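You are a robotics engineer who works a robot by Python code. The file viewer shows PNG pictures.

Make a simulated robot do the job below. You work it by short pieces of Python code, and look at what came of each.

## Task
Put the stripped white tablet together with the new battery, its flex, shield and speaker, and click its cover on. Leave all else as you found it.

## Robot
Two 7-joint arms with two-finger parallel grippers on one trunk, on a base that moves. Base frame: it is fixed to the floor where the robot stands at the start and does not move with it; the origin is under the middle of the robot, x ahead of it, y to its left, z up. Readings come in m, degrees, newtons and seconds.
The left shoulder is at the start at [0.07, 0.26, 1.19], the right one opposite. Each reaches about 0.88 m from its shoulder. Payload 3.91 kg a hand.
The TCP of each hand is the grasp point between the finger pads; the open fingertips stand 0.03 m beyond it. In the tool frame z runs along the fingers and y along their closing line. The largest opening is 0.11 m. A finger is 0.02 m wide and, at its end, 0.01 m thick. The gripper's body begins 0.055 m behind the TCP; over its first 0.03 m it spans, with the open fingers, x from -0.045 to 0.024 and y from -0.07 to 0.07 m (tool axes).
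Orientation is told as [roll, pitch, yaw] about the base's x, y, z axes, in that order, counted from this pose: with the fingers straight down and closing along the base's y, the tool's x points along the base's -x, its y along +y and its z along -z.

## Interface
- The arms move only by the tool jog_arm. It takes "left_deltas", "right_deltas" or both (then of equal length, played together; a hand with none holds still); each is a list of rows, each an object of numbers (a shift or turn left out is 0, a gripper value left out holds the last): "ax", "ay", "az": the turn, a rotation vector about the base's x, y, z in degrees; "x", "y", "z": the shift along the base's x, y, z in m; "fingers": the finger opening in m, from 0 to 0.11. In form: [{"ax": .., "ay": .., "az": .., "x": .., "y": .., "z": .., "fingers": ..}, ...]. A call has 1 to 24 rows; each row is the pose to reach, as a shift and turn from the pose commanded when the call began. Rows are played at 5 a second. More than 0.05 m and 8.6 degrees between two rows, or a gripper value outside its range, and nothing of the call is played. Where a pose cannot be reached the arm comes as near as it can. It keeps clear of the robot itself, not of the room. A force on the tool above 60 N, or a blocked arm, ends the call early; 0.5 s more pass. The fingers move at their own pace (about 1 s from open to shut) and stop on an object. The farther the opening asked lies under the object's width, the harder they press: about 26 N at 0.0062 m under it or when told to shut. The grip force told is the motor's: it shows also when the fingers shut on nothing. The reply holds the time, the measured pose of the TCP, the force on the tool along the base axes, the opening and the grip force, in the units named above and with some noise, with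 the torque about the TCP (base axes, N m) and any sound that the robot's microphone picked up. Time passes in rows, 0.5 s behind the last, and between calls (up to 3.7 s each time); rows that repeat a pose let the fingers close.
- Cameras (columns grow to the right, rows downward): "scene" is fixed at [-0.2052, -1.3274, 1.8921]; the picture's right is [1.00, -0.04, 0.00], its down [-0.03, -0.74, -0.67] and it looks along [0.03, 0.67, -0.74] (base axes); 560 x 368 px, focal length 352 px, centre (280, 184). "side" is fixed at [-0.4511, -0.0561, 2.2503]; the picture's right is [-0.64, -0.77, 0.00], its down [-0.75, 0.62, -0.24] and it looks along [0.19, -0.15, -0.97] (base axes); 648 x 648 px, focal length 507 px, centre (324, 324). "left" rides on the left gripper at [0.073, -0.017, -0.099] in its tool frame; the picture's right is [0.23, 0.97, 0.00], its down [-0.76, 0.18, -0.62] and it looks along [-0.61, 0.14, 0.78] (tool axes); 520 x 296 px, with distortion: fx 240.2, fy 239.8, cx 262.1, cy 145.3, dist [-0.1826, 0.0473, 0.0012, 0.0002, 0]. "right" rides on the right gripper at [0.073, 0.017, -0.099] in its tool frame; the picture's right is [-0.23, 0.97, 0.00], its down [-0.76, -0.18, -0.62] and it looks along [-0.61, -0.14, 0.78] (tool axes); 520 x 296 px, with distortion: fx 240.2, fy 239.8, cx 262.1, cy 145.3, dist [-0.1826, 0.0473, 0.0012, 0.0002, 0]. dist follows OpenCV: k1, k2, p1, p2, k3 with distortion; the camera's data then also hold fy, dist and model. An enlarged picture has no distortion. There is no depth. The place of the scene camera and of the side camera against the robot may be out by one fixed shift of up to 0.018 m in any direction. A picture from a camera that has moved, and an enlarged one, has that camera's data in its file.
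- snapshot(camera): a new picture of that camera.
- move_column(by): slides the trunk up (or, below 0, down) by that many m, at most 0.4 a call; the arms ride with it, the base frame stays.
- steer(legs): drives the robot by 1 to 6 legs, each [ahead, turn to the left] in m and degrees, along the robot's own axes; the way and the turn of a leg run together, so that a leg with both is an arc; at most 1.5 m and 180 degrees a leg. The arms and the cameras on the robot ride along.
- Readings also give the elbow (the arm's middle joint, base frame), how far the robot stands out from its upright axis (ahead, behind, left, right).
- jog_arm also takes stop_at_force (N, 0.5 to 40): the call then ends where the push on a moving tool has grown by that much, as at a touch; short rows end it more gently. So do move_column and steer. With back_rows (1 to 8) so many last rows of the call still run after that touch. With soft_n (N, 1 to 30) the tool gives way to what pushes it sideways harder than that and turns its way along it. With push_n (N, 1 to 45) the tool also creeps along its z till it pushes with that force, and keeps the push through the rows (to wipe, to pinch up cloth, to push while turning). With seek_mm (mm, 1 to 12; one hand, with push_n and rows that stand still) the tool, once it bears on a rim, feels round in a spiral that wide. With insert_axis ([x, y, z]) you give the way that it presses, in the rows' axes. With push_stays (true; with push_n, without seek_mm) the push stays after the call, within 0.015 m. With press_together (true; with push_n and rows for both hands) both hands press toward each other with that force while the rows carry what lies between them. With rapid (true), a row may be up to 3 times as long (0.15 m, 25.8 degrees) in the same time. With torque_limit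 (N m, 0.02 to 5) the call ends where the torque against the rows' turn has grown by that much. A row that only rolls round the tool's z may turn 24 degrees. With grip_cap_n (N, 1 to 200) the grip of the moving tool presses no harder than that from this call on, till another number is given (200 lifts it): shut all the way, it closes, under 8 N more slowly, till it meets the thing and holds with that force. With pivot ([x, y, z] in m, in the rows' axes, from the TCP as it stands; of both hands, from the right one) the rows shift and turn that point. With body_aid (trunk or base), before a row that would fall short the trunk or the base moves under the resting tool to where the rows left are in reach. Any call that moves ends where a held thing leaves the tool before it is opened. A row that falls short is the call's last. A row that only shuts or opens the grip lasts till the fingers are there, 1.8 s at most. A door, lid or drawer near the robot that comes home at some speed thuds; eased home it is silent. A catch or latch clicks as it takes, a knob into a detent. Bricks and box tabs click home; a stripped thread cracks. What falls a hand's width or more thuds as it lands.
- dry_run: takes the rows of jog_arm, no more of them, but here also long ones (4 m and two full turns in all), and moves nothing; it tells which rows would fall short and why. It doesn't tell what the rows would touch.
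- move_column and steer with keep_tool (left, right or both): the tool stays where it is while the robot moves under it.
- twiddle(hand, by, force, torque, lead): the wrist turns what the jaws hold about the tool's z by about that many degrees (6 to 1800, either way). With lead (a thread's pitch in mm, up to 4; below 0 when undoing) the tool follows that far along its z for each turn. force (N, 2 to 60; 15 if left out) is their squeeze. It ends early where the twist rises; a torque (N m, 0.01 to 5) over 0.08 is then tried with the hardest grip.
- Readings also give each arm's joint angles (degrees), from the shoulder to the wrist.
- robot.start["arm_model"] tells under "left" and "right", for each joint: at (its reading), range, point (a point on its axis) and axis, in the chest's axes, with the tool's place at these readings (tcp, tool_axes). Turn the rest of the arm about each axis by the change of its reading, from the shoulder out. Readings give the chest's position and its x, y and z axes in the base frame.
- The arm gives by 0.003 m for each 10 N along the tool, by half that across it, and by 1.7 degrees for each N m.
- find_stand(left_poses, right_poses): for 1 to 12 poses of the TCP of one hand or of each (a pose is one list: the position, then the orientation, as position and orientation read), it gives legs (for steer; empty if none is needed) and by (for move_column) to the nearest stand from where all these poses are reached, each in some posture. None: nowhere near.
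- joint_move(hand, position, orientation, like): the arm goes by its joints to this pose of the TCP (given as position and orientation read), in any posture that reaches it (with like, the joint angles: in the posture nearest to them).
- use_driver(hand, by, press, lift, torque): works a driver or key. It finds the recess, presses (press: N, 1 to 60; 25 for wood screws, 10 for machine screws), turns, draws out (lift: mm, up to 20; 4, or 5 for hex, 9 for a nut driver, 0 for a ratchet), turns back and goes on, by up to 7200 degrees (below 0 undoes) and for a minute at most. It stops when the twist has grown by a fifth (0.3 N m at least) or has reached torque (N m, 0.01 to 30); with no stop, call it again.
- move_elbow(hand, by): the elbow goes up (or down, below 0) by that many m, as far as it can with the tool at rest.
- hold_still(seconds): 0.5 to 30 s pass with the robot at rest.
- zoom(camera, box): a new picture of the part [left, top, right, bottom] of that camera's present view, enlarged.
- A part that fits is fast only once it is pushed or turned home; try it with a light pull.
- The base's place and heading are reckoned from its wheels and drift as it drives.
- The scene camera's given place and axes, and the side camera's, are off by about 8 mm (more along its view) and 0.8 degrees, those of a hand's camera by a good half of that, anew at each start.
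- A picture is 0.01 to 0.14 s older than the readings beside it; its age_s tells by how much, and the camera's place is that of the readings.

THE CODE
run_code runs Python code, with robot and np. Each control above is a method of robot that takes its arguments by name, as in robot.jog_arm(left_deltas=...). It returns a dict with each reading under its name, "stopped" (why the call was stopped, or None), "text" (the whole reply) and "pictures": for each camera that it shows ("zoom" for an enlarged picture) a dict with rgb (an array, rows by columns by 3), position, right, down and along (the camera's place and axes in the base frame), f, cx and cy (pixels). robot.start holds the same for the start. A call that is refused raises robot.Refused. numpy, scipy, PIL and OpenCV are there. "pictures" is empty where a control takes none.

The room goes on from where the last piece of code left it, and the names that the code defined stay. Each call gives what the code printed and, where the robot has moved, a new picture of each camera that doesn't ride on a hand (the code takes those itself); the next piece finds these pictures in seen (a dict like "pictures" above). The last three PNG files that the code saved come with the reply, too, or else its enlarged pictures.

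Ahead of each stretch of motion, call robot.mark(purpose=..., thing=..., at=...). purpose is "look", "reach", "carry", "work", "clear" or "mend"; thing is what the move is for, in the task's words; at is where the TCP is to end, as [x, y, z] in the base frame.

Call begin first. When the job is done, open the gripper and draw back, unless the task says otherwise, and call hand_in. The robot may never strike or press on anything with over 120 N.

Request:
begin()

```text
The code runs in /workdir/runs/start0.
time_s: 0.0
left_position: [0.3833, -0.046, 0.9987]
left_orientation: [0.0, 0.0, 0.0]
left_force: [-0.3, -1.6, -0.8]
left_ft_torque: [0.02, 0.0, 0.01]
left_opening: 0.1099
left_grasp_force: 0.1
left_joint angles: [128.1, -11.7, -118.2, 111.0, -43.6, 23.0, -147.1]
left_elbow: [0.3693, 0.1586, 1.4052]
right_position: [0.4236, -0.4438, 0.9943]
right_orientation: [0.0, 0.0, 0.0]
right_force: [0.0, 0.8, -0.8]
right_ft_torque: [-0.01, 0.03, -0.03]
right_opening: 0.1102
right_grasp_force: 0.0
right_joint angles: [-34.5, 131.5, 16.8, 119.6, -52.2, 17.1, 144.4]
right_elbow: [0.2422, -0.5395, 1.3845]
trunk travel left (down, up): [-0.7, 0.24]
robot x, y, heading: [-0.0019, 0.0016, 0.0]
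stands out: [0.477, 0.284, 0.327, 0.622]
chest position: [0.0006, -0.0015, 1.1899]
chest axes: [[1.0, 0.0, -0.0002], [0.0, 1.0, 0.0002], [0.0002, -0.0002, 1.0]]
at 0 s; pictures: scene, side
```

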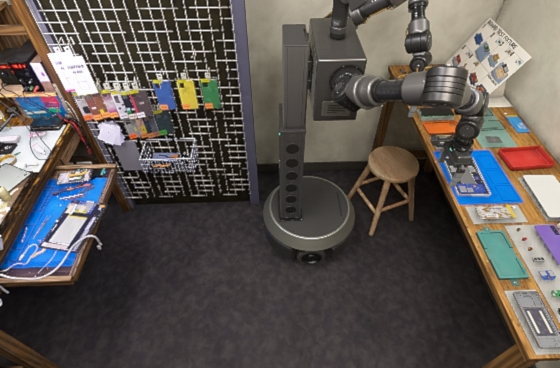

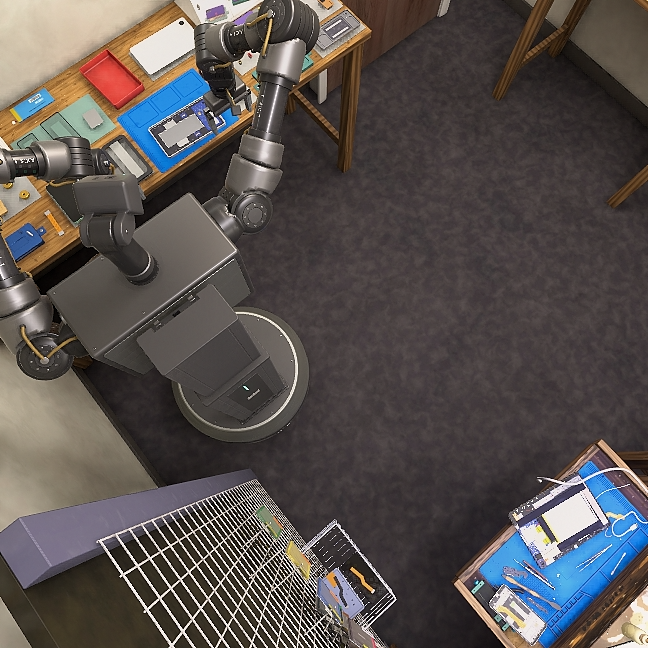

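```python
from PIL import Image
import os
print(robot.start.keys())
def save(p,name,scale=1):
    im=Image.fromarray(np.asarray(p['rgb']).astype(np.uint8))
    if scale!=1: im=im.resize((int(im.width*scale),int(im.height*scale)),Image.LANCZOS)
    im.save(name)
def info(p): print({k:(np.round(v,4).tolist() if k!='rgb' and not isinstance(v,(str,type(None))) else (v.shape if k=='rgb' else v)) for k,v in p.items()})
z1=robot.zoom(camera='side',box=[0,0,260,260])['pictures']['zoom']; info(z1); save(z1,'z1.png')
l0=robot.snapshot(camera='left')['pictures']['left']; info(l0); save(l0,'l0.png',2)
r0=robot.snapshot(camera='right')['pictures']['right']; info(r0); save(r0,'r0.png',2)
```

```text
dict_keys(['stopped', 'text', 'time_s', 'left_position', 'left_orientation', 'left_force', 'left_ft_torque', 'left_opening', 'left_grasp_force', 'left_joint angles', 'left_elbow', 'right_position', 'right_orientation', 'right_force', 'right_ft_torque', 'right_opening', 'right_grasp_force', 'right_joint angles', 'right_elbow', 'trunk travel left (down, up)', 'robot x, y, heading', 'stands out', 'chest position', 'chest axes', 'pictures', 'arm_model'])
{'position': [-0.4511, -0.0561, 2.2503], 'right': [-0.6384, -0.7697, 0.0], 'down': [-0.7468, 0.6194, -0.2422], 'along': [0.1864, -0.1546, -0.9702], 'f': 1262.9, 'cx': 807.5, 'cy': 807.5, 'age_s': 0.026, 'rgb': (648, 648, 3)}
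{'position': [0.3107, -0.0613, 1.0984], 'right': [-0.2261, 0.9741, -0.0003], 'down': [0.7617, 0.177, 0.6232], 'along': [0.6071, 0.1406, -0.7821], 'f': 240.2, 'cx': 262.1, 'cy': 145.3, 'fy': 239.8, 'dist': [-0.1826, 0.0473, 0.0012, 0.0002, 0.0], 'model': 'radial', 'age_s': 0.044, 'rgb': (296, 520, 3)}
{'position': [0.3502, -0.4262, 1.0909], 'right': [0.2265, 0.974, -0.0007], 'down': [0.7624, -0.1767, 0.6226], 'along': [0.6062, -0.1415, -0.7825], 'f': 240.2, 'cx': 262.1, 'cy': 145.3, 'fy': 239.8, 'dist': [-0.1826, 0.0473, 0.0012, 0.0002, 0.0], 'model': 'radial', 'age_s': 0.044, 'rgb': (296, 520, 3)}
at 0 s; pictures: z1.png, l0.png, r0.png
```

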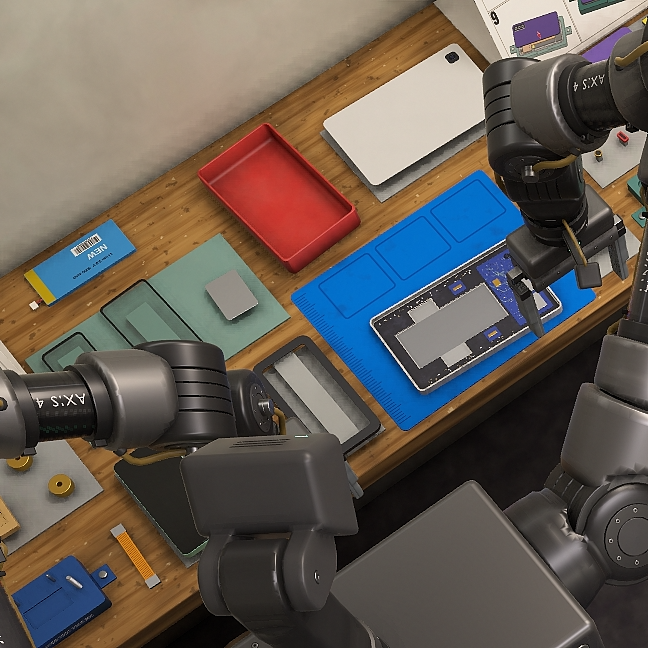

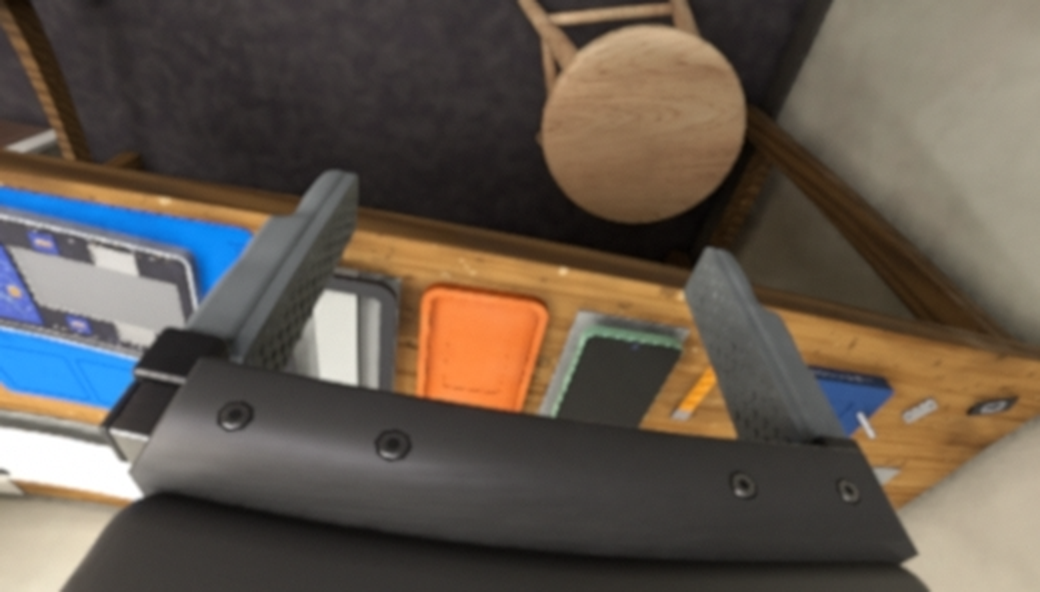

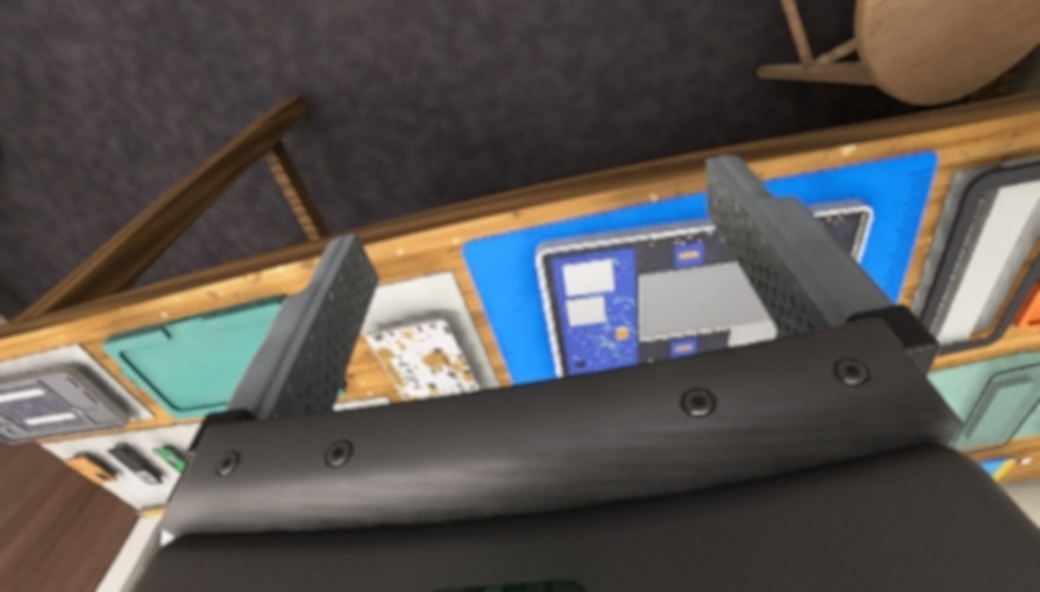

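```python
def Z(cam,box,name=None):
    p=robot.zoom(camera=cam,box=box)['pictures']['zoom']
    if name: save(p,name)
    return p
s1=Z('side',[135,75,243,183],'s1.png')
s2=Z('side',[0,70,125,195],'s2.png')
s3=Z('side',[0,160,120,280],'s3.png')
for p in (s1,s2,s3): info(p)
```

```text
{'position': [-0.4511, -0.0561, 2.2503], 'right': [-0.6384, -0.7697, 0.0], 'down': [-0.7468, 0.6194, -0.2422], 'along': [0.1864, -0.1546, -0.9702], 'f': 3040.4, 'cx': 1134.0, 'cy': 1494.0, 'age_s': 0.026, 'rgb': (648, 648, 3)}
{'position': [-0.4511, -0.0561, 2.2503], 'right': [-0.6384, -0.7697, 0.0], 'down': [-0.7468, 0.6194, -0.2422], 'along': [0.1864, -0.1546, -0.9702], 'f': 2626.9, 'cx': 1679.6, 'cy': 1316.7, 'age_s': 0.026, 'rgb': (648, 648, 3)}
{'position': [-0.4511, -0.0561, 2.2503], 'right': [-0.6384, -0.7697, 0.0], 'down': [-0.7468, 0.6194, -0.2422], 'along': [0.1864, -0.1546, -0.9702], 'f': 2736.4, 'cx': 1749.6, 'cy': 885.6, 'age_s': 0.026, 'rgb': (648, 648, 3)}
at 0 s; pictures: s1.png, s2.png, s3.png
```

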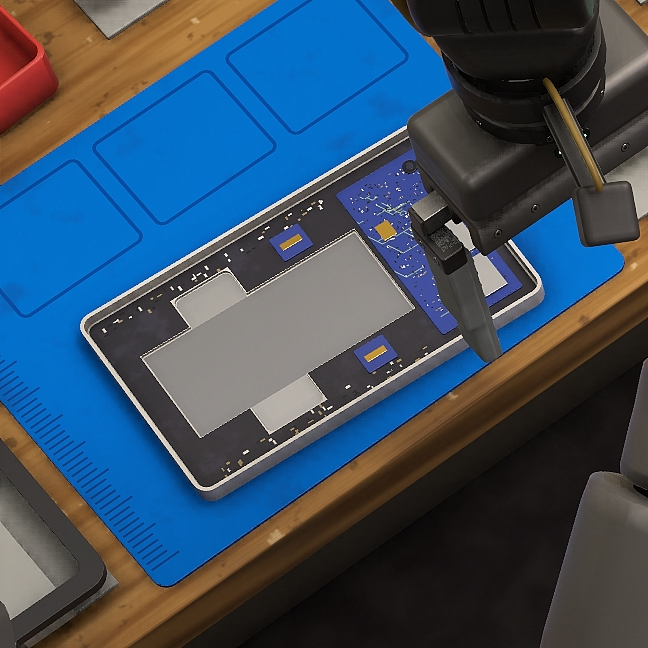

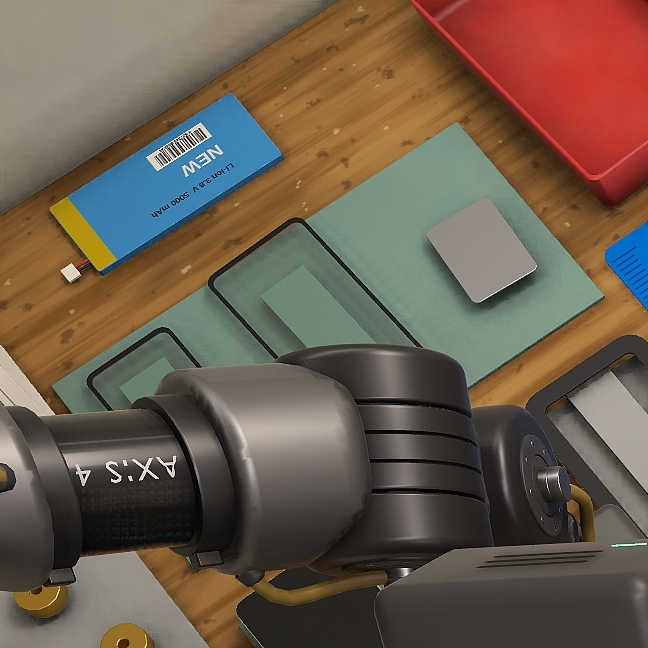

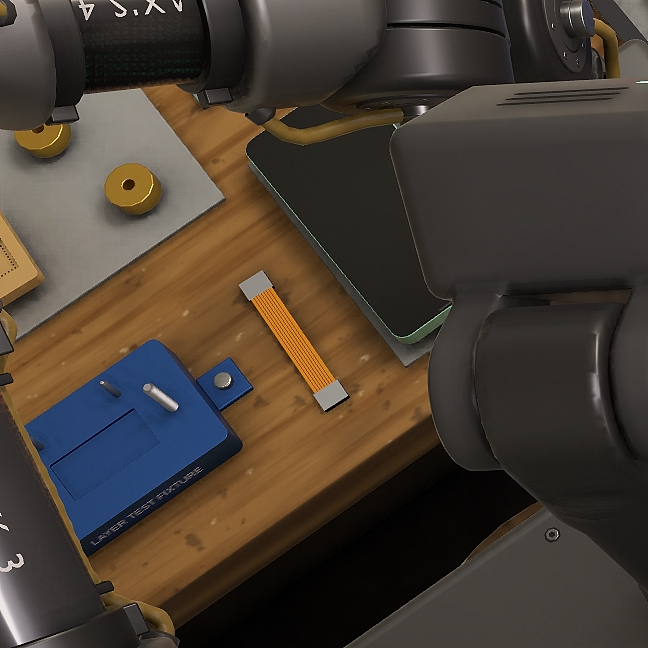

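```python
c1=Z('scene',[380,10,560,200],'c1.png')
c2=Z('scene',[420,130,560,240],'c2.png')
s4=Z('side',[180,0,380,130],'s4.png')
for p in (c1,c2,s4): info(p)
```

```text
{'position': [-0.2052, -1.3274, 1.8921], 'right': [0.9992, -0.0396, 0.0], 'down': [-0.0294, -0.7411, -0.6707], 'along': [0.0266, 0.6702, -0.7417], 'f': 682.1, 'cx': 17.7, 'cy': 337.0, 'age_s': 0.036, 'rgb': (368, 560, 3)}
{'position': [-0.2052, -1.3274, 1.8921], 'right': [0.9992, -0.0396, 0.0], 'down': [-0.0294, -0.7411, -0.6707], 'along': [0.0266, 0.6702, -0.7417], 'f': 1178.2, 'cx': -376.7, 'cy': 180.7, 'age_s': 0.036, 'rgb': (368, 560, 3)}
{'position': [-0.4511, -0.0561, 2.2503], 'right': [-0.6384, -0.7697, 0.0], 'down': [-0.7468, 0.6194, -0.2422], 'along': [0.1864, -0.1546, -0.9702], 'f': 1641.8, 'cx': 466.6, 'cy': 1049.8, 'age_s': 0.026, 'rgb': (648, 648, 3)}
at 0 s; pictures: c1.png, c2.png, s4.png
```

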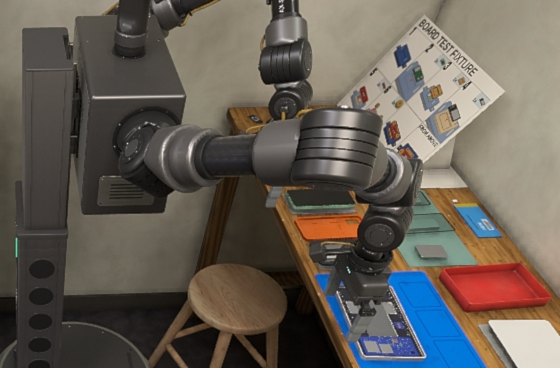

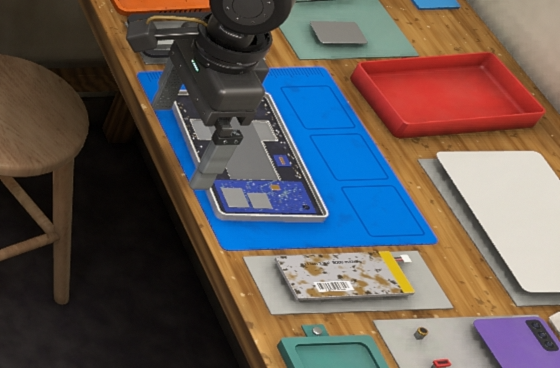

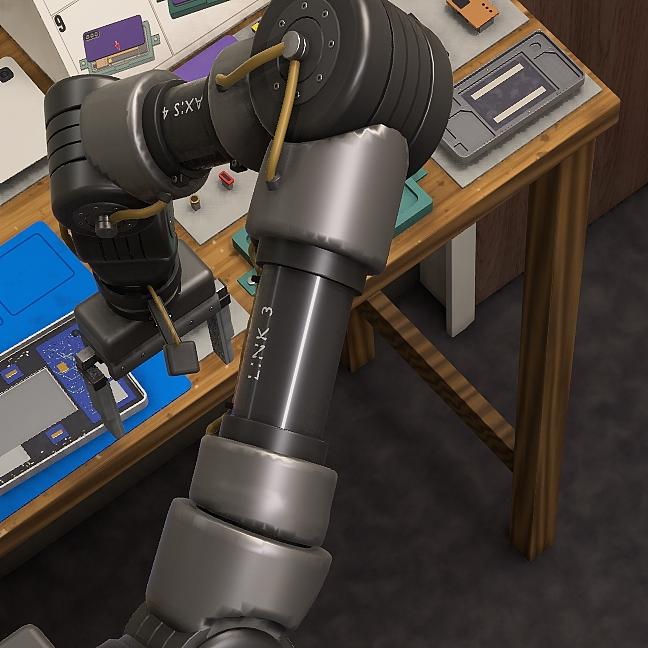

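```python
c3=Z('scene',[435,145,505,205],'c3.png'); save(c3,'c3.png',2)
p=robot.zoom(camera='right',box=[250,80,450,200])['pictures']['zoom']; save(p,'r1.png',2); r1=p; info(p)
p=robot.zoom(camera='left',box=[330,130,520,260])['pictures']['zoom']; save(p,'l1.png',2); l1=p; info(p)
```

```text
{'position': [0.3502, -0.4262, 1.0909], 'right': [0.2265, 0.974, -0.0007], 'down': [0.7624, -0.1767, 0.6226], 'along': [0.6062, -0.1415, -0.7825], 'f': 517.3, 'cx': 41.7, 'cy': 161.7, 'age_s': 0.044, 'rgb': (295, 520, 3)}
{'position': [0.3107, -0.0613, 1.0984], 'right': [-0.2261, 0.9741, -0.0003], 'down': [0.7617, 0.177, 0.6232], 'along': [0.6071, 0.1406, -0.7821], 'f': 450.6, 'cx': -88.0, 'cy': 35.8, 'age_s': 0.044, 'rgb': (295, 520, 3)}
at 0 s; pictures: c3.png, r1.png, l1.png
```

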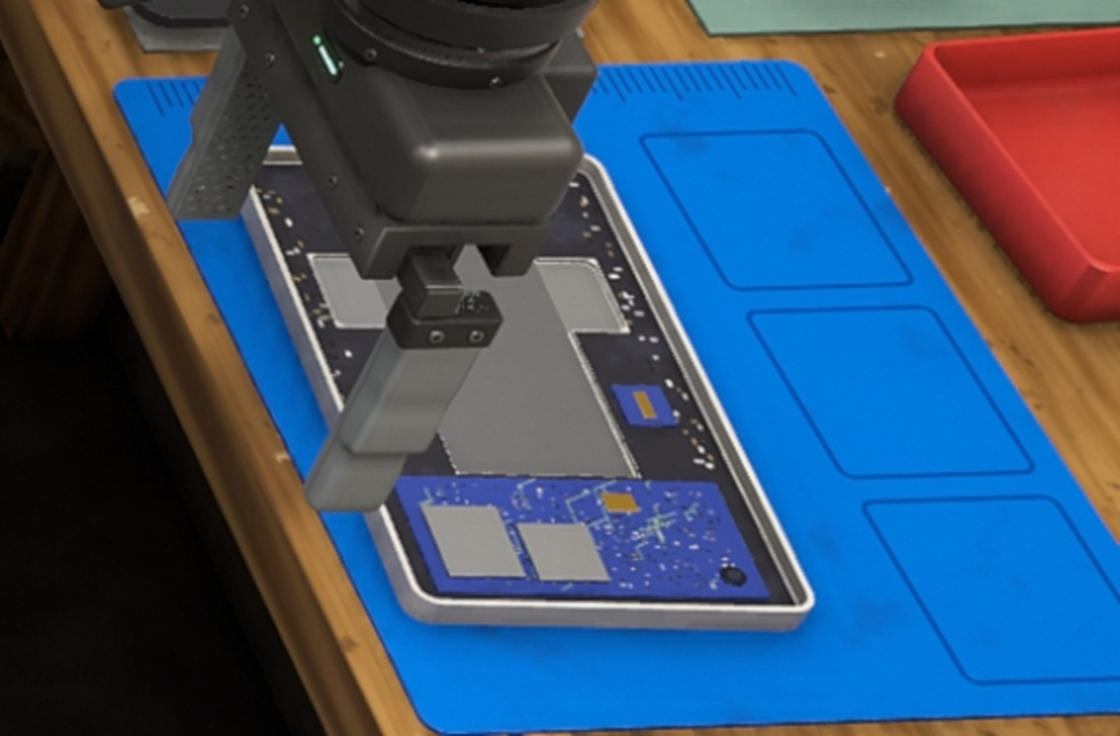

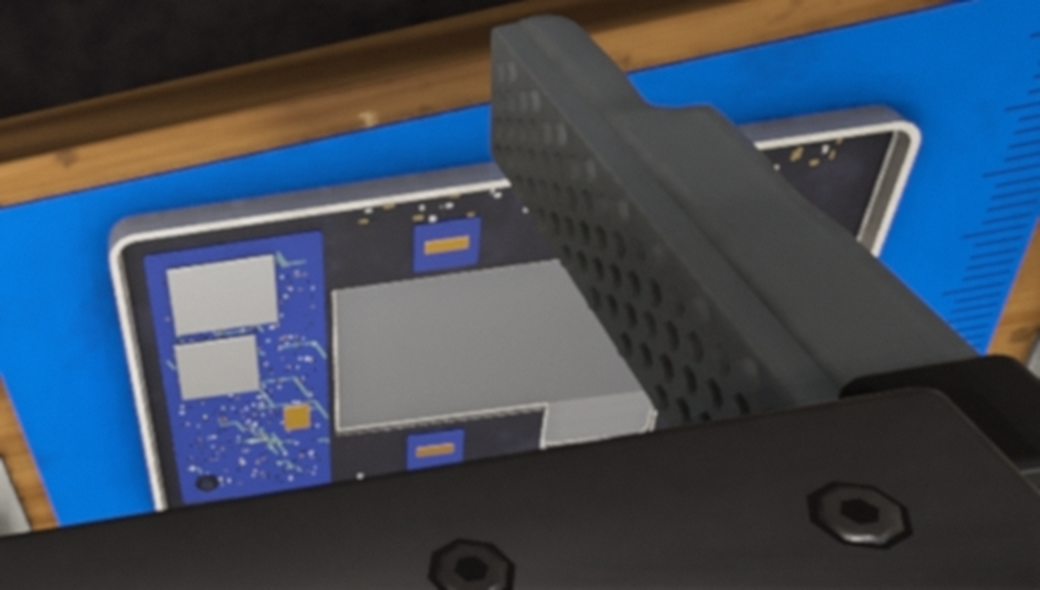

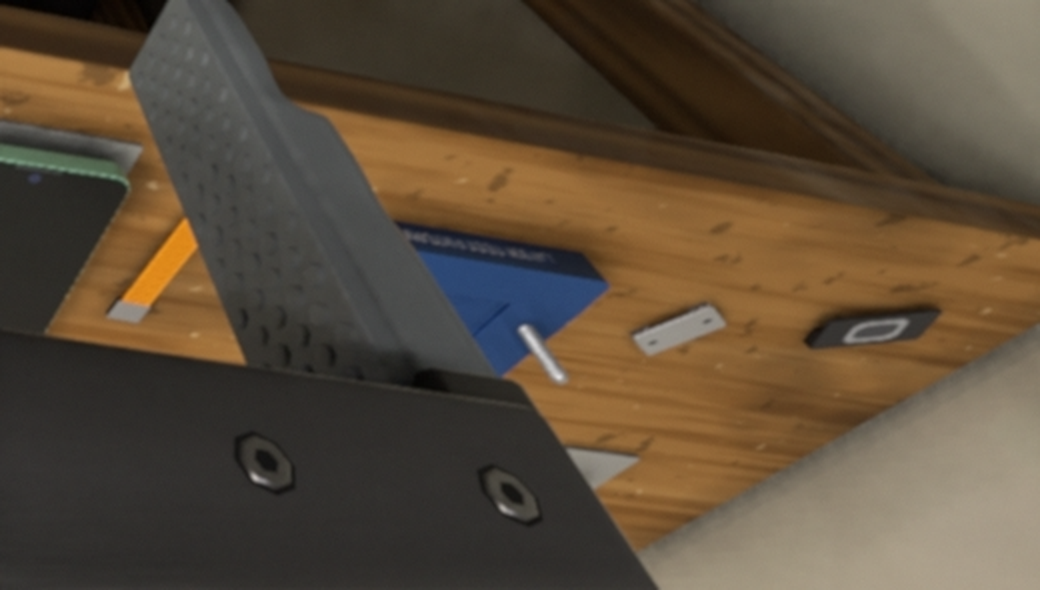

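```python
c4=Z('scene',[480,215,560,305]); save(c4,'c4.png',2)
c5=Z('scene',[385,55,525,150]); save(c5,'c5.png',2)
c6=Z('scene',[470,270,560,368]); save(c6,'c6.png',2)
```

```text
at 0 s; pictures: c4.png, c5.png, c6.png
```

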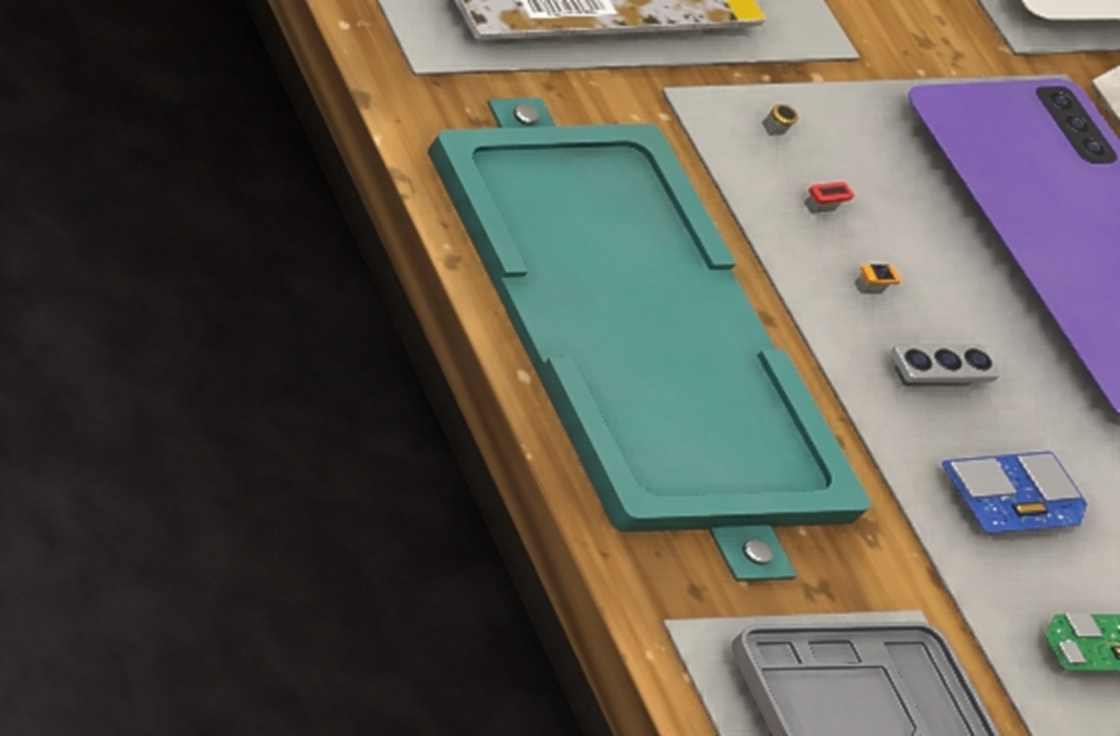

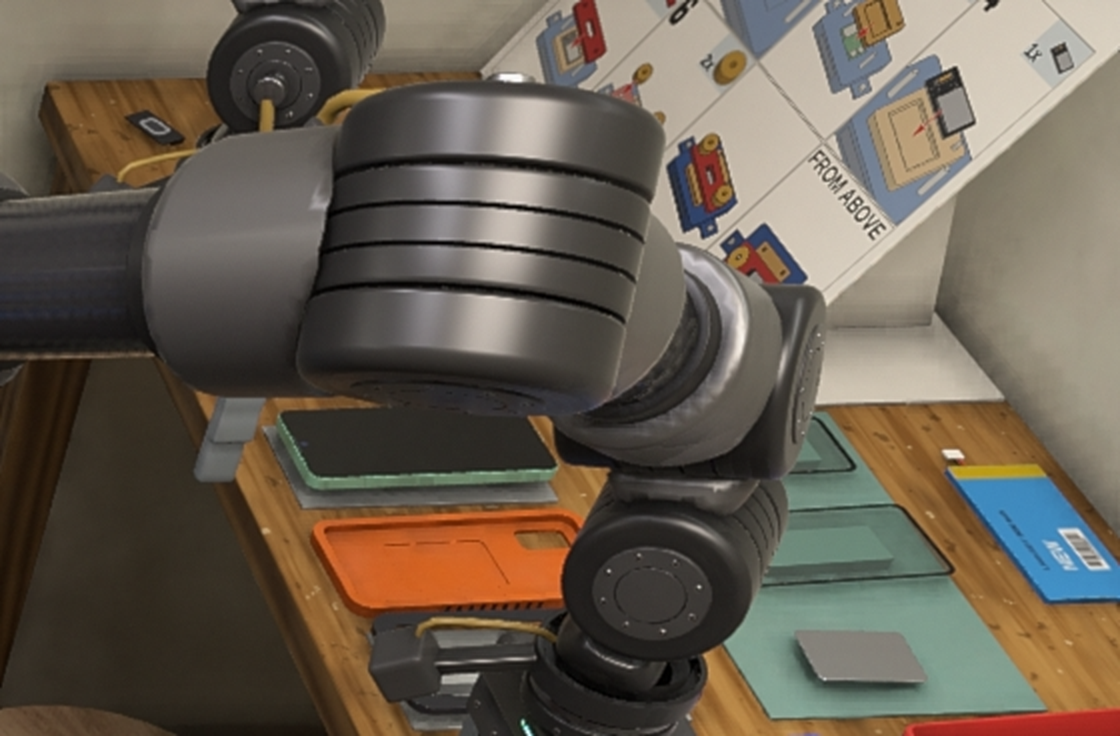

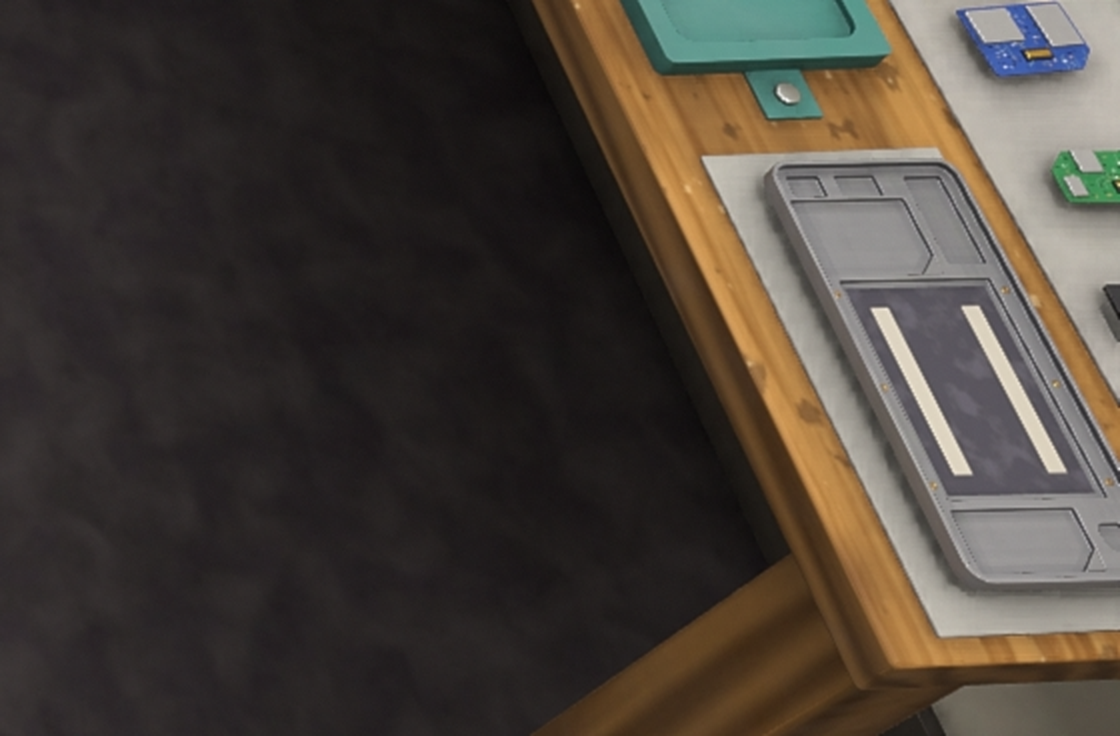

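```python
import cv2
from scipy.spatial.transform import Rotation as Rot
def camR(p): return np.array([p['right'],p['down'],p['along']]).T
def ray(p,u,v):
    if 'dist' in p and p['dist'] is not None and np.any(p['dist']):
        K=np.array([[p['f'],0,p['cx']],[0,p.get('fy',p['f']),p['cy']],[0,0,1]])
        n=cv2.undistortPointsIter(np.array([[[u,v]]],float),K,np.array(p['dist'],float),None,None,(3,100,1e-9))[0,0]
        d=np.array([n[0],n[1],1])
    else: d=np.array([(u-p['cx'])/p['f'],(v-p['cy'])/p['f'],1])
    d=camR(p)@d
    return np.array(p['position'],float),d/np.linalg.norm(d)
def onz(p,u,v,z):
    o,d=ray(p,u,v); return o+d*(z-o[2])/d[2]
def tri(obs):
    A=np.zeros((3,3));b=np.zeros(3);rs=[]
    for p,u,v in obs:
        o,d=ray(p,u,v);M=np.eye(3)-np.outer(d,d);A+=M;b+=M@o;rs.append((o,M))
    x=np.linalg.solve(A,b)
    return x,[round(float(np.linalg.norm(M@(x-o))),4) for o,M in rs]
def proj(p,X):
    X=np.atleast_2d(X); c=(X-np.array(p['position']))@camR(p)
    x=c[:,0]/c[:,2];y=c[:,1]/c[:,2]
    if 'dist' in p and p['dist'] is not None and np.any(p['dist']):
        k1,k2,p1,p2,k3=p['dist'];r2=x*x+y*y;f=1+k1*r2+k2*r2*r2+k3*r2**3
        x,y=x*f+2*p1*x*y+p2*(r2+2*x*x),y*f+p1*(r2+2*y*y)+2*p2*x*y
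    return np.stack([p['f']*x+p['cx'],p.get('fy',p['f'])*y+p['cy']],1)
np.set_printoptions(precision=4,suppress=True,linewidth=150)
# sockets: side s1, right r1 (2x), scene c3 (2x)
for nm,a,b,c in [('far sock',(291,242),(435,450),(645,405)),('batt sock',(386,230),(296,417),(620,502)),('near sock',(376,353),(447,245),None)]:
    obs=[(s1,*a),(r1,b[0]/2,b[1]/2)]+([(c3,c[0]/2,c[1]/2)] if c else [])
    print(nm,tri(obs), tri(obs[:2]), tri([obs[0],obs[2]]) if c else '')
print(robot.start['arm_model'])
```

```text
far sock (array([ 0.6387, -0.3705,  0.8345]), [0.0047, 0.0075, 0.0039]) (array([ 0.6255, -0.3697,  0.8463]), [0.005, 0.005]) (array([ 0.6387, -0.3746,  0.8382]), [0.0011, 0.0011])
batt sock (array([ 0.612 , -0.4149,  0.8346]), [0.0038, 0.0064, 0.0038]) (array([ 0.6024, -0.4137,  0.8428]), [0.0046, 0.0046]) (array([ 0.6118, -0.4178,  0.8391]), [0.0012, 0.0012])
near sock (array([ 0.5358, -0.3648,  0.8545]), [0.0053, 0.0053]) (array([ 0.5358, -0.3648,  0.8545]), [0.0053, 0.0053]) 
{'left': {'at': [128.06, -11.72, -118.15, 111.02, -43.56, 22.98, -147.1], 'range': [[-66.0, 170.0], [-23.0, 147.0], [-147.0, 147.0], [2.0, 144.0], [-84.0, 84.0], [-115.0, 115.0], [-172.0, 172.0]], 'point': [[0.0698, 0.1881, 0.0], [0.0698, 0.2604, 0.0], [0.1573, 0.2374, 0.0686], [0.3661, 0.1569, 0.2136], [0.3584, -0.0288, 0.0711], [0.3838, -0.0453, -0.0003], [0.3838, -0.0454, -0.0553]], 'axis': [[0.0, -1.0, 0.0002], [-0.6167, 0.0002, 0.7872], [-0.7708, 0.203, -0.6038], [0.6192, 0.4618, -0.6351], [-0.7733, 0.4992, -0.3909], [0.5428, 0.8399, -0.0011], [0.0002, 0.0012, 1.0]], 'slides': [False, False, False, False, False, False, False], 'tcp': [0.3838, -0.0455, -0.1903], 'tool_axes': [[-1.0, -0.0005, 0.0002], [-0.0005, 1.0, -0.0012], [-0.0002, -0.0012, -1.0]]}, 'right': {'at': [-34.52, 131.51, 16.83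, 119.65, -52.16, 17.13, 144.43], 'range': [[-66.0, 170.0], [-23.0, 147.0], [-147.0, 147.0], [2.0, 144.0], [-84.0, 84.0], [-115.0, 115.0], [-172.0, 172.0]], 'point': [[0.0698, -0.1875, 0.0001], [0.0698, -0.2599, 0.0001], [0.1124, -0.3449, 0.0622], [0.2402, -0.5372, 0.1956], [0.405, -0.4298, 0.0687], [0.4236, -0.4431, -0.0054], [0.4236, -0.4431, -0.0604]], 'axis': [[0.0, -1.0, 0.0002], [-0.824, 0.0001, 0.5666], [0.3755, -0.7487, 0.5463], [0.1675, 0.6345, 0.7545], [0.7772, -0.5558, 0.2949], [0.5817, 0.8134, -0.0001], [0.0002, -0.0003, -1.0]], 'slides': [False, False, False, False, False, False, False], 'tcp': [0.4237, -0.4432, -0.1954], 'tool_axes': [[-1.0, 0.0, -0.0002], [0.0, 1.0, -0.0003], [0.0002, -0.0003, -1.0]]}}
at 0 s; pictures: none, as the robot has not moved
```

```python
def ortho(ps,xr,yr,z,res=0.001,grid=0.05,name=None,draw=True):
    # picture up = +x, left = +y
    xs=np.arange(xr[1],xr[0],-res); ys=np.arange(yr[1],yr[0],-res)
    X,Y=np.meshgrid(xs,ys,indexing='ij')
    P=np.stack([X.ravel(),Y.ravel(),np.full(X.size,z)],1)
    out=np.zeros(X.shape+(3,),np.uint8)
    for p in (ps if isinstance(ps,list) else [ps]):
        uv=proj(p,P).reshape(X.shape+(2,)).astype(np.float32)-0.5
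        im=np.asarray(p['rgb']).astype(np.uint8)
        w=cv2.remap(im,uv[...,0],uv[...,1],cv2.INTER_CUBIC)
        dep=((P-np.array(p['position']))@np.array(p['along'])).reshape(X.shape)
        m=(uv[...,0]>=0)&(uv[...,0]<im.shape[1]-1)&(uv[...,1]>=0)&(uv[...,1]<im.shape[0]-1)&(dep>0)
        out[m]=w[m]
    if draw:
        for gx in np.arange(np.ceil(xr[0]/grid)*grid,xr[1],grid):
            r=int(round((xr[1]-gx)/res)); cv2.line(out,(0,r),(10,r),(255,255,0),1); cv2.putText(out,'%.3f'%gx,(12,r+4),0,0.35,(255,255,0),1)
            for gy in np.arange(np.ceil(yr[0]/grid)*grid,yr[1],grid):
                c=int(round((yr[1]-gy)/res)); cv2.drawMarker(out,(c,r),(255,0,255),0,5,1)
        for gy in np.arange(np.ceil(yr[0]/grid)*grid,yr[1],grid):
            c=int(round((yr[1]-gy)/res)); cv2.line(out,(c,0),(c,10),(255,255,0),1); cv2.putText(out,'%.3f'%gy,(c-18,22),0,0.35,(255,255,0),1)
    if name: Image.fromarray(out).save(name)
    return out
sa=[Z('side',[x,y,x+108,y+108]) for x in (0,100,200) for y in (0,100,200)]
ortho(sa,(0.4,1.05),(-0.75,0.65),0.825,0.001,0.1,'map.png')
ortho([l0],(0.35,0.8),(-0.4,0.8),0.825,0.001,0.1,'mapl.png')
l2=Z('left',[430,180,520,235]); save(l2,'l2.png',2)
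```

```text
at 0 s; pictures: map.png, mapl.png, l2.png
```

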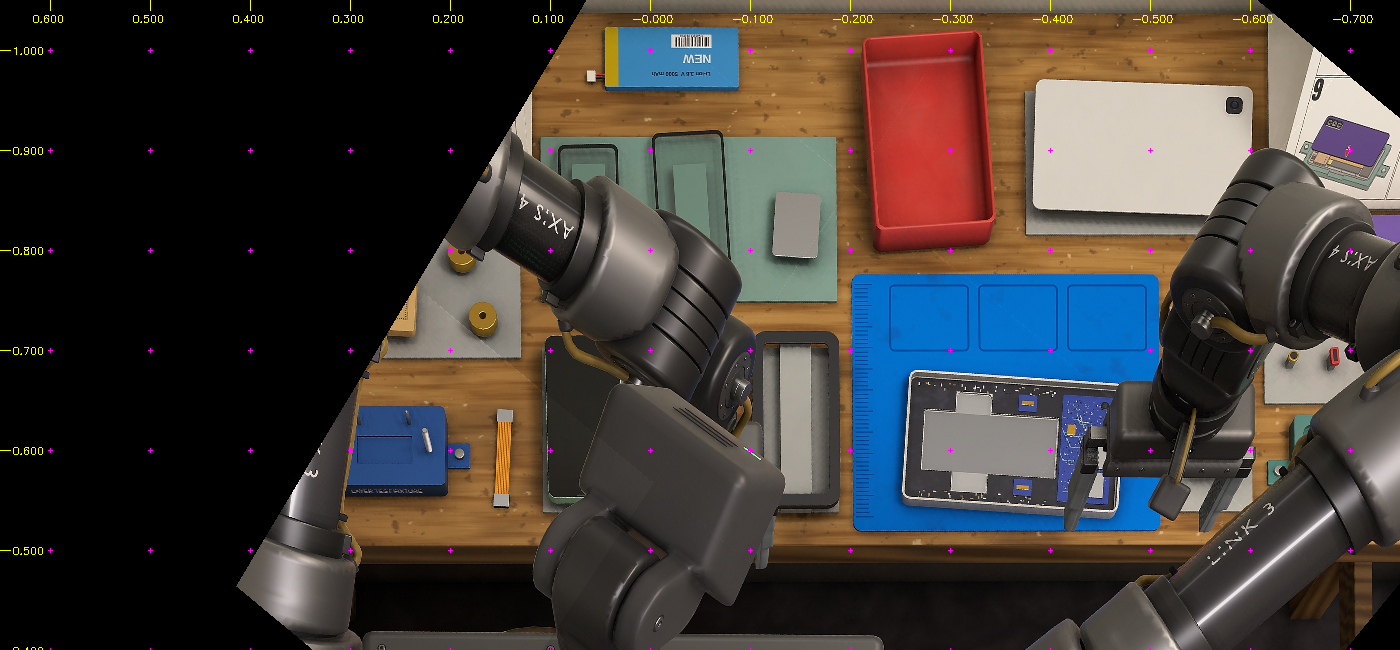

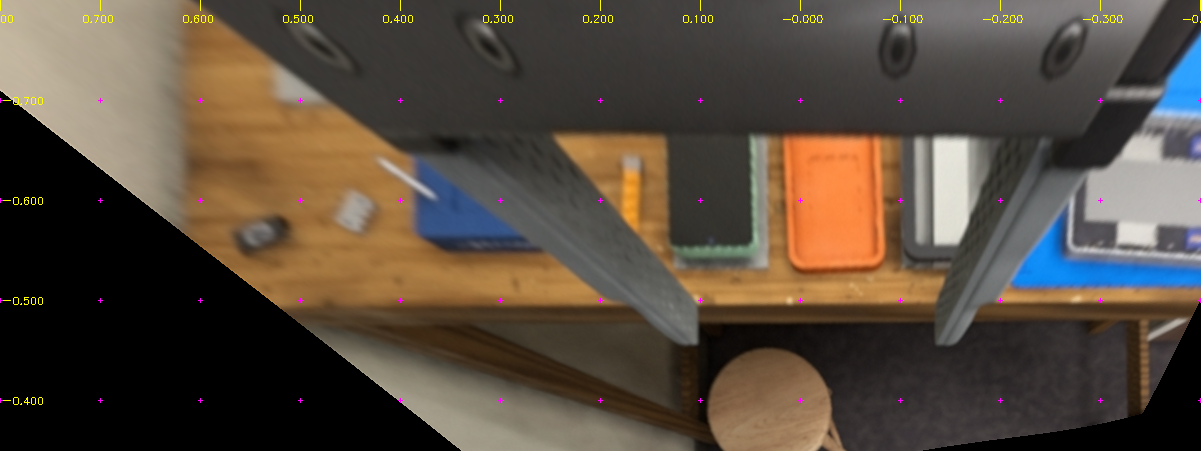

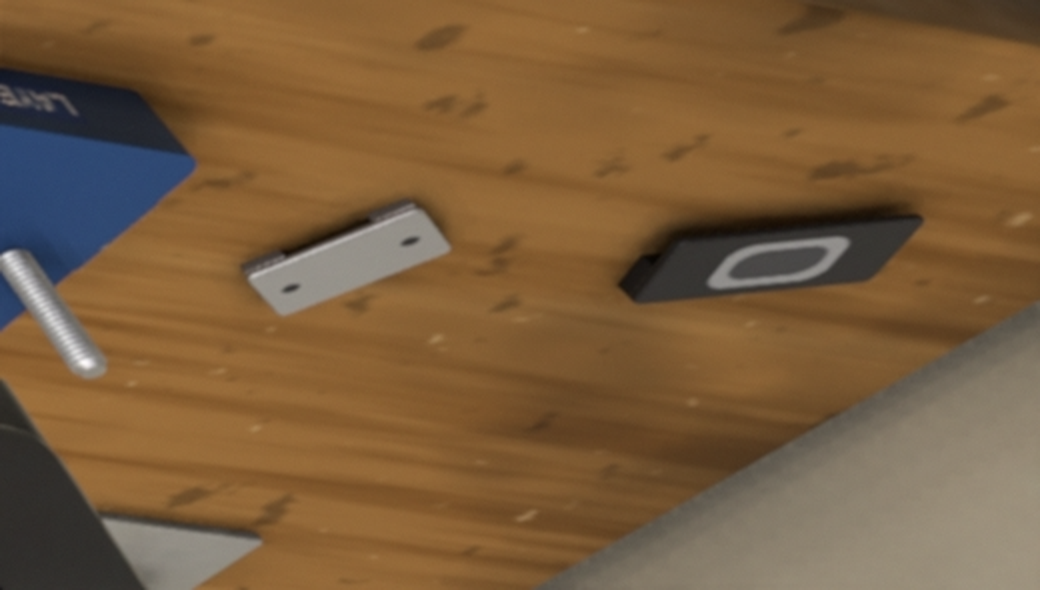

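```python
a=Z('right',[262,120,342,195]); save(a,'a.png',2); r2=a
b=Z('scene',[452,175,492,201]); save(b,'b.png',2); c7=b
c=Z('side',[175,92,229,146]); save(c,'c.png',1.5); s5=c
```

```text
at 0 s; pictures: a.png, b.png, c.png
```

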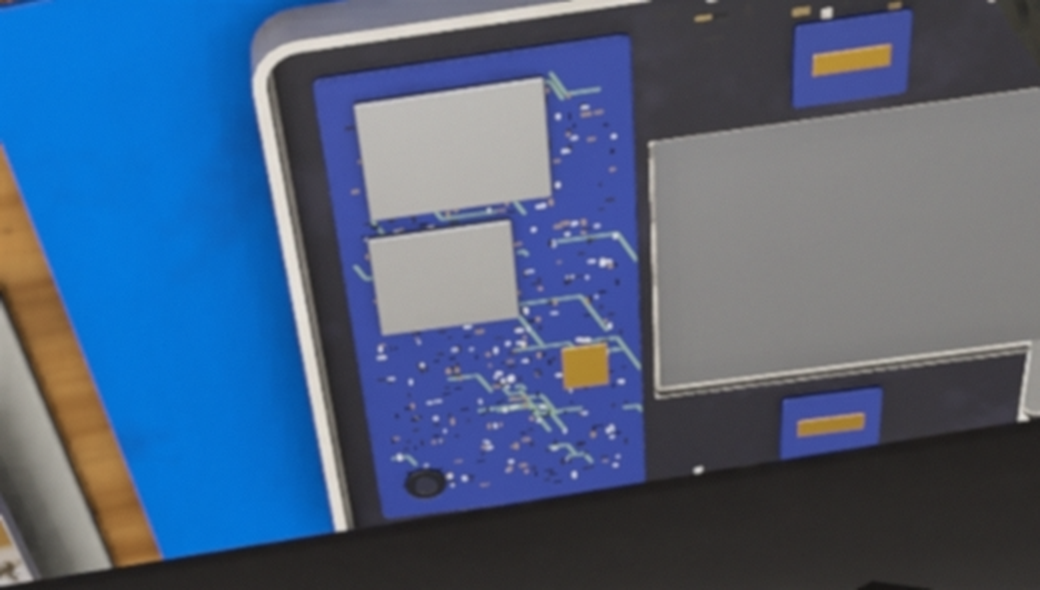

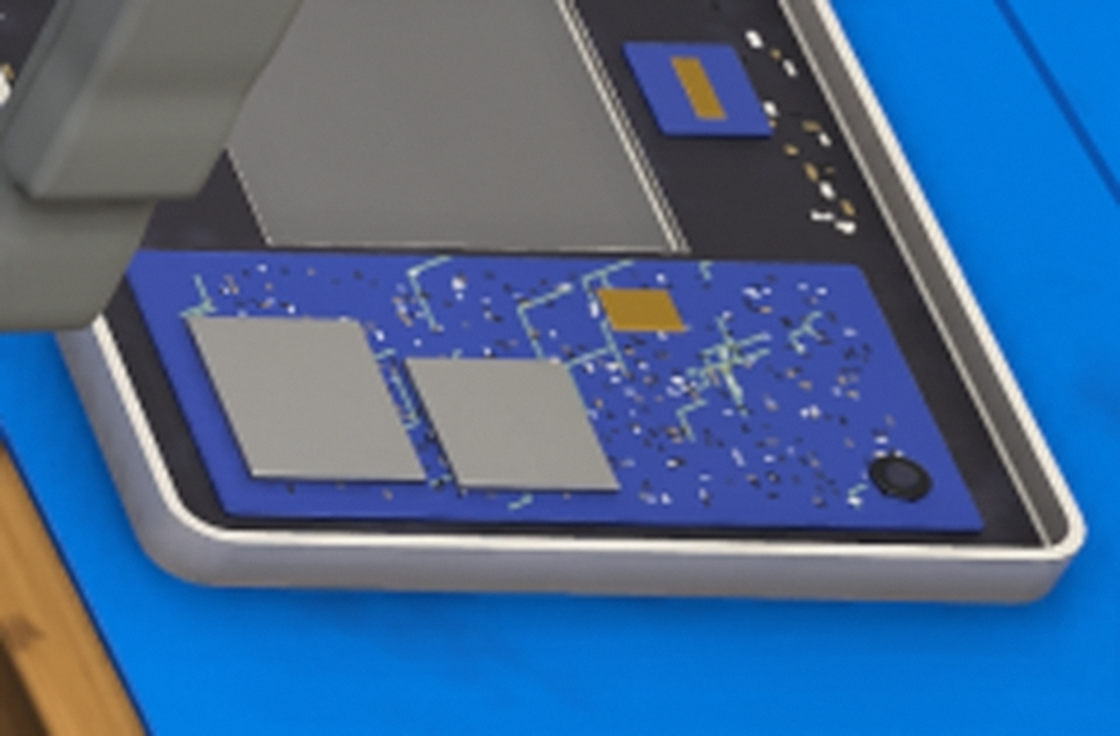

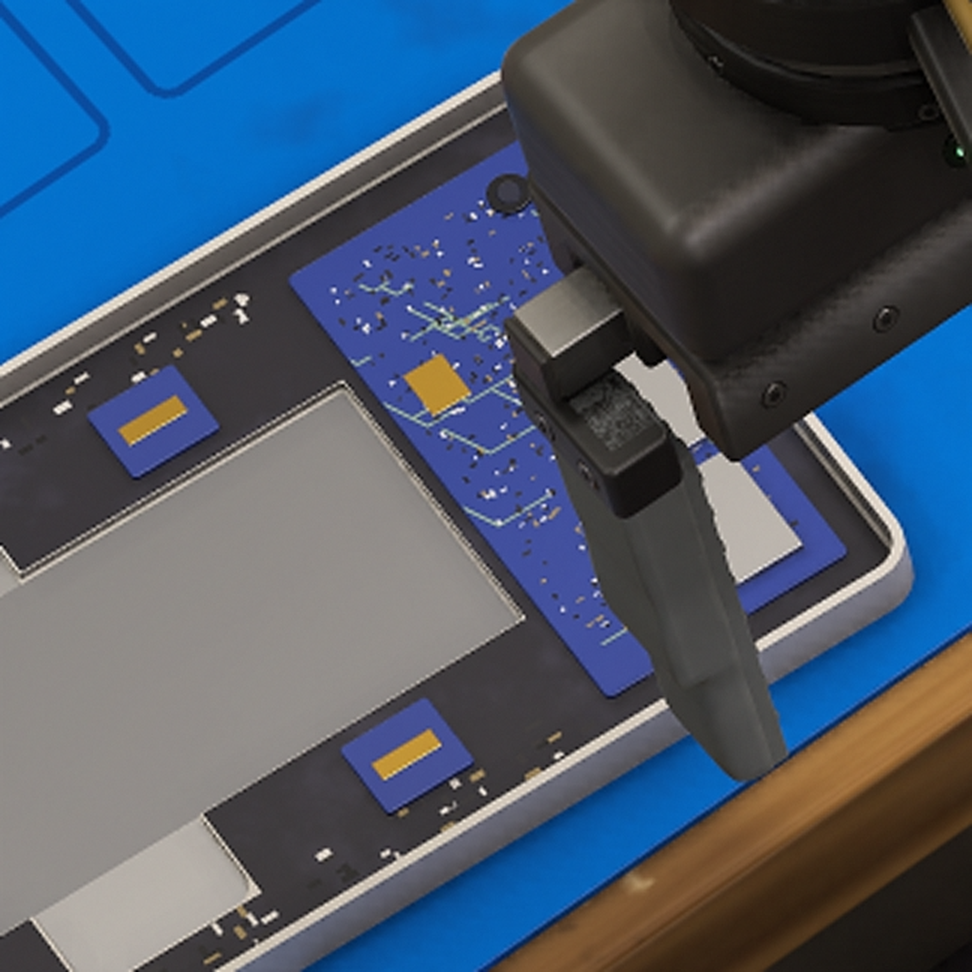

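```python
a=Z('side',[143,108,197,162]); save(a,'a.png',1.5); s6=a
b=Z('left',[470,190,520,220]); save(b,'b.png',2); l3=b
c=Z('left',[440,192,480,218]); save(c,'c.png',2); l4=c
for p in (l3,l4): info(p)
```

```text
{'position': [0.3107, -0.0613, 1.0984], 'right': [-0.2261, 0.9741, -0.0003], 'down': [0.7617, 0.177, 0.6232], 'along': [0.6071, 0.1406, -0.7821], 'f': 1766.2, 'cx': -1775.6, 'cy': -372.8, 'age_s': 0.044, 'rgb': (295, 520, 3)}
{'position': [0.3107, -0.0613, 1.0984], 'right': [-0.2261, 0.9741, -0.0003], 'down': [0.7617, 0.177, 0.6232], 'along': [0.6071, 0.1406, -0.7821], 'f': 2116.9, 'cx': -1754.4, 'cy': -460.2, 'age_s': 0.044, 'rgb': (295, 520, 3)}
at 0 s; pictures: a.png, b.png, c.png
```

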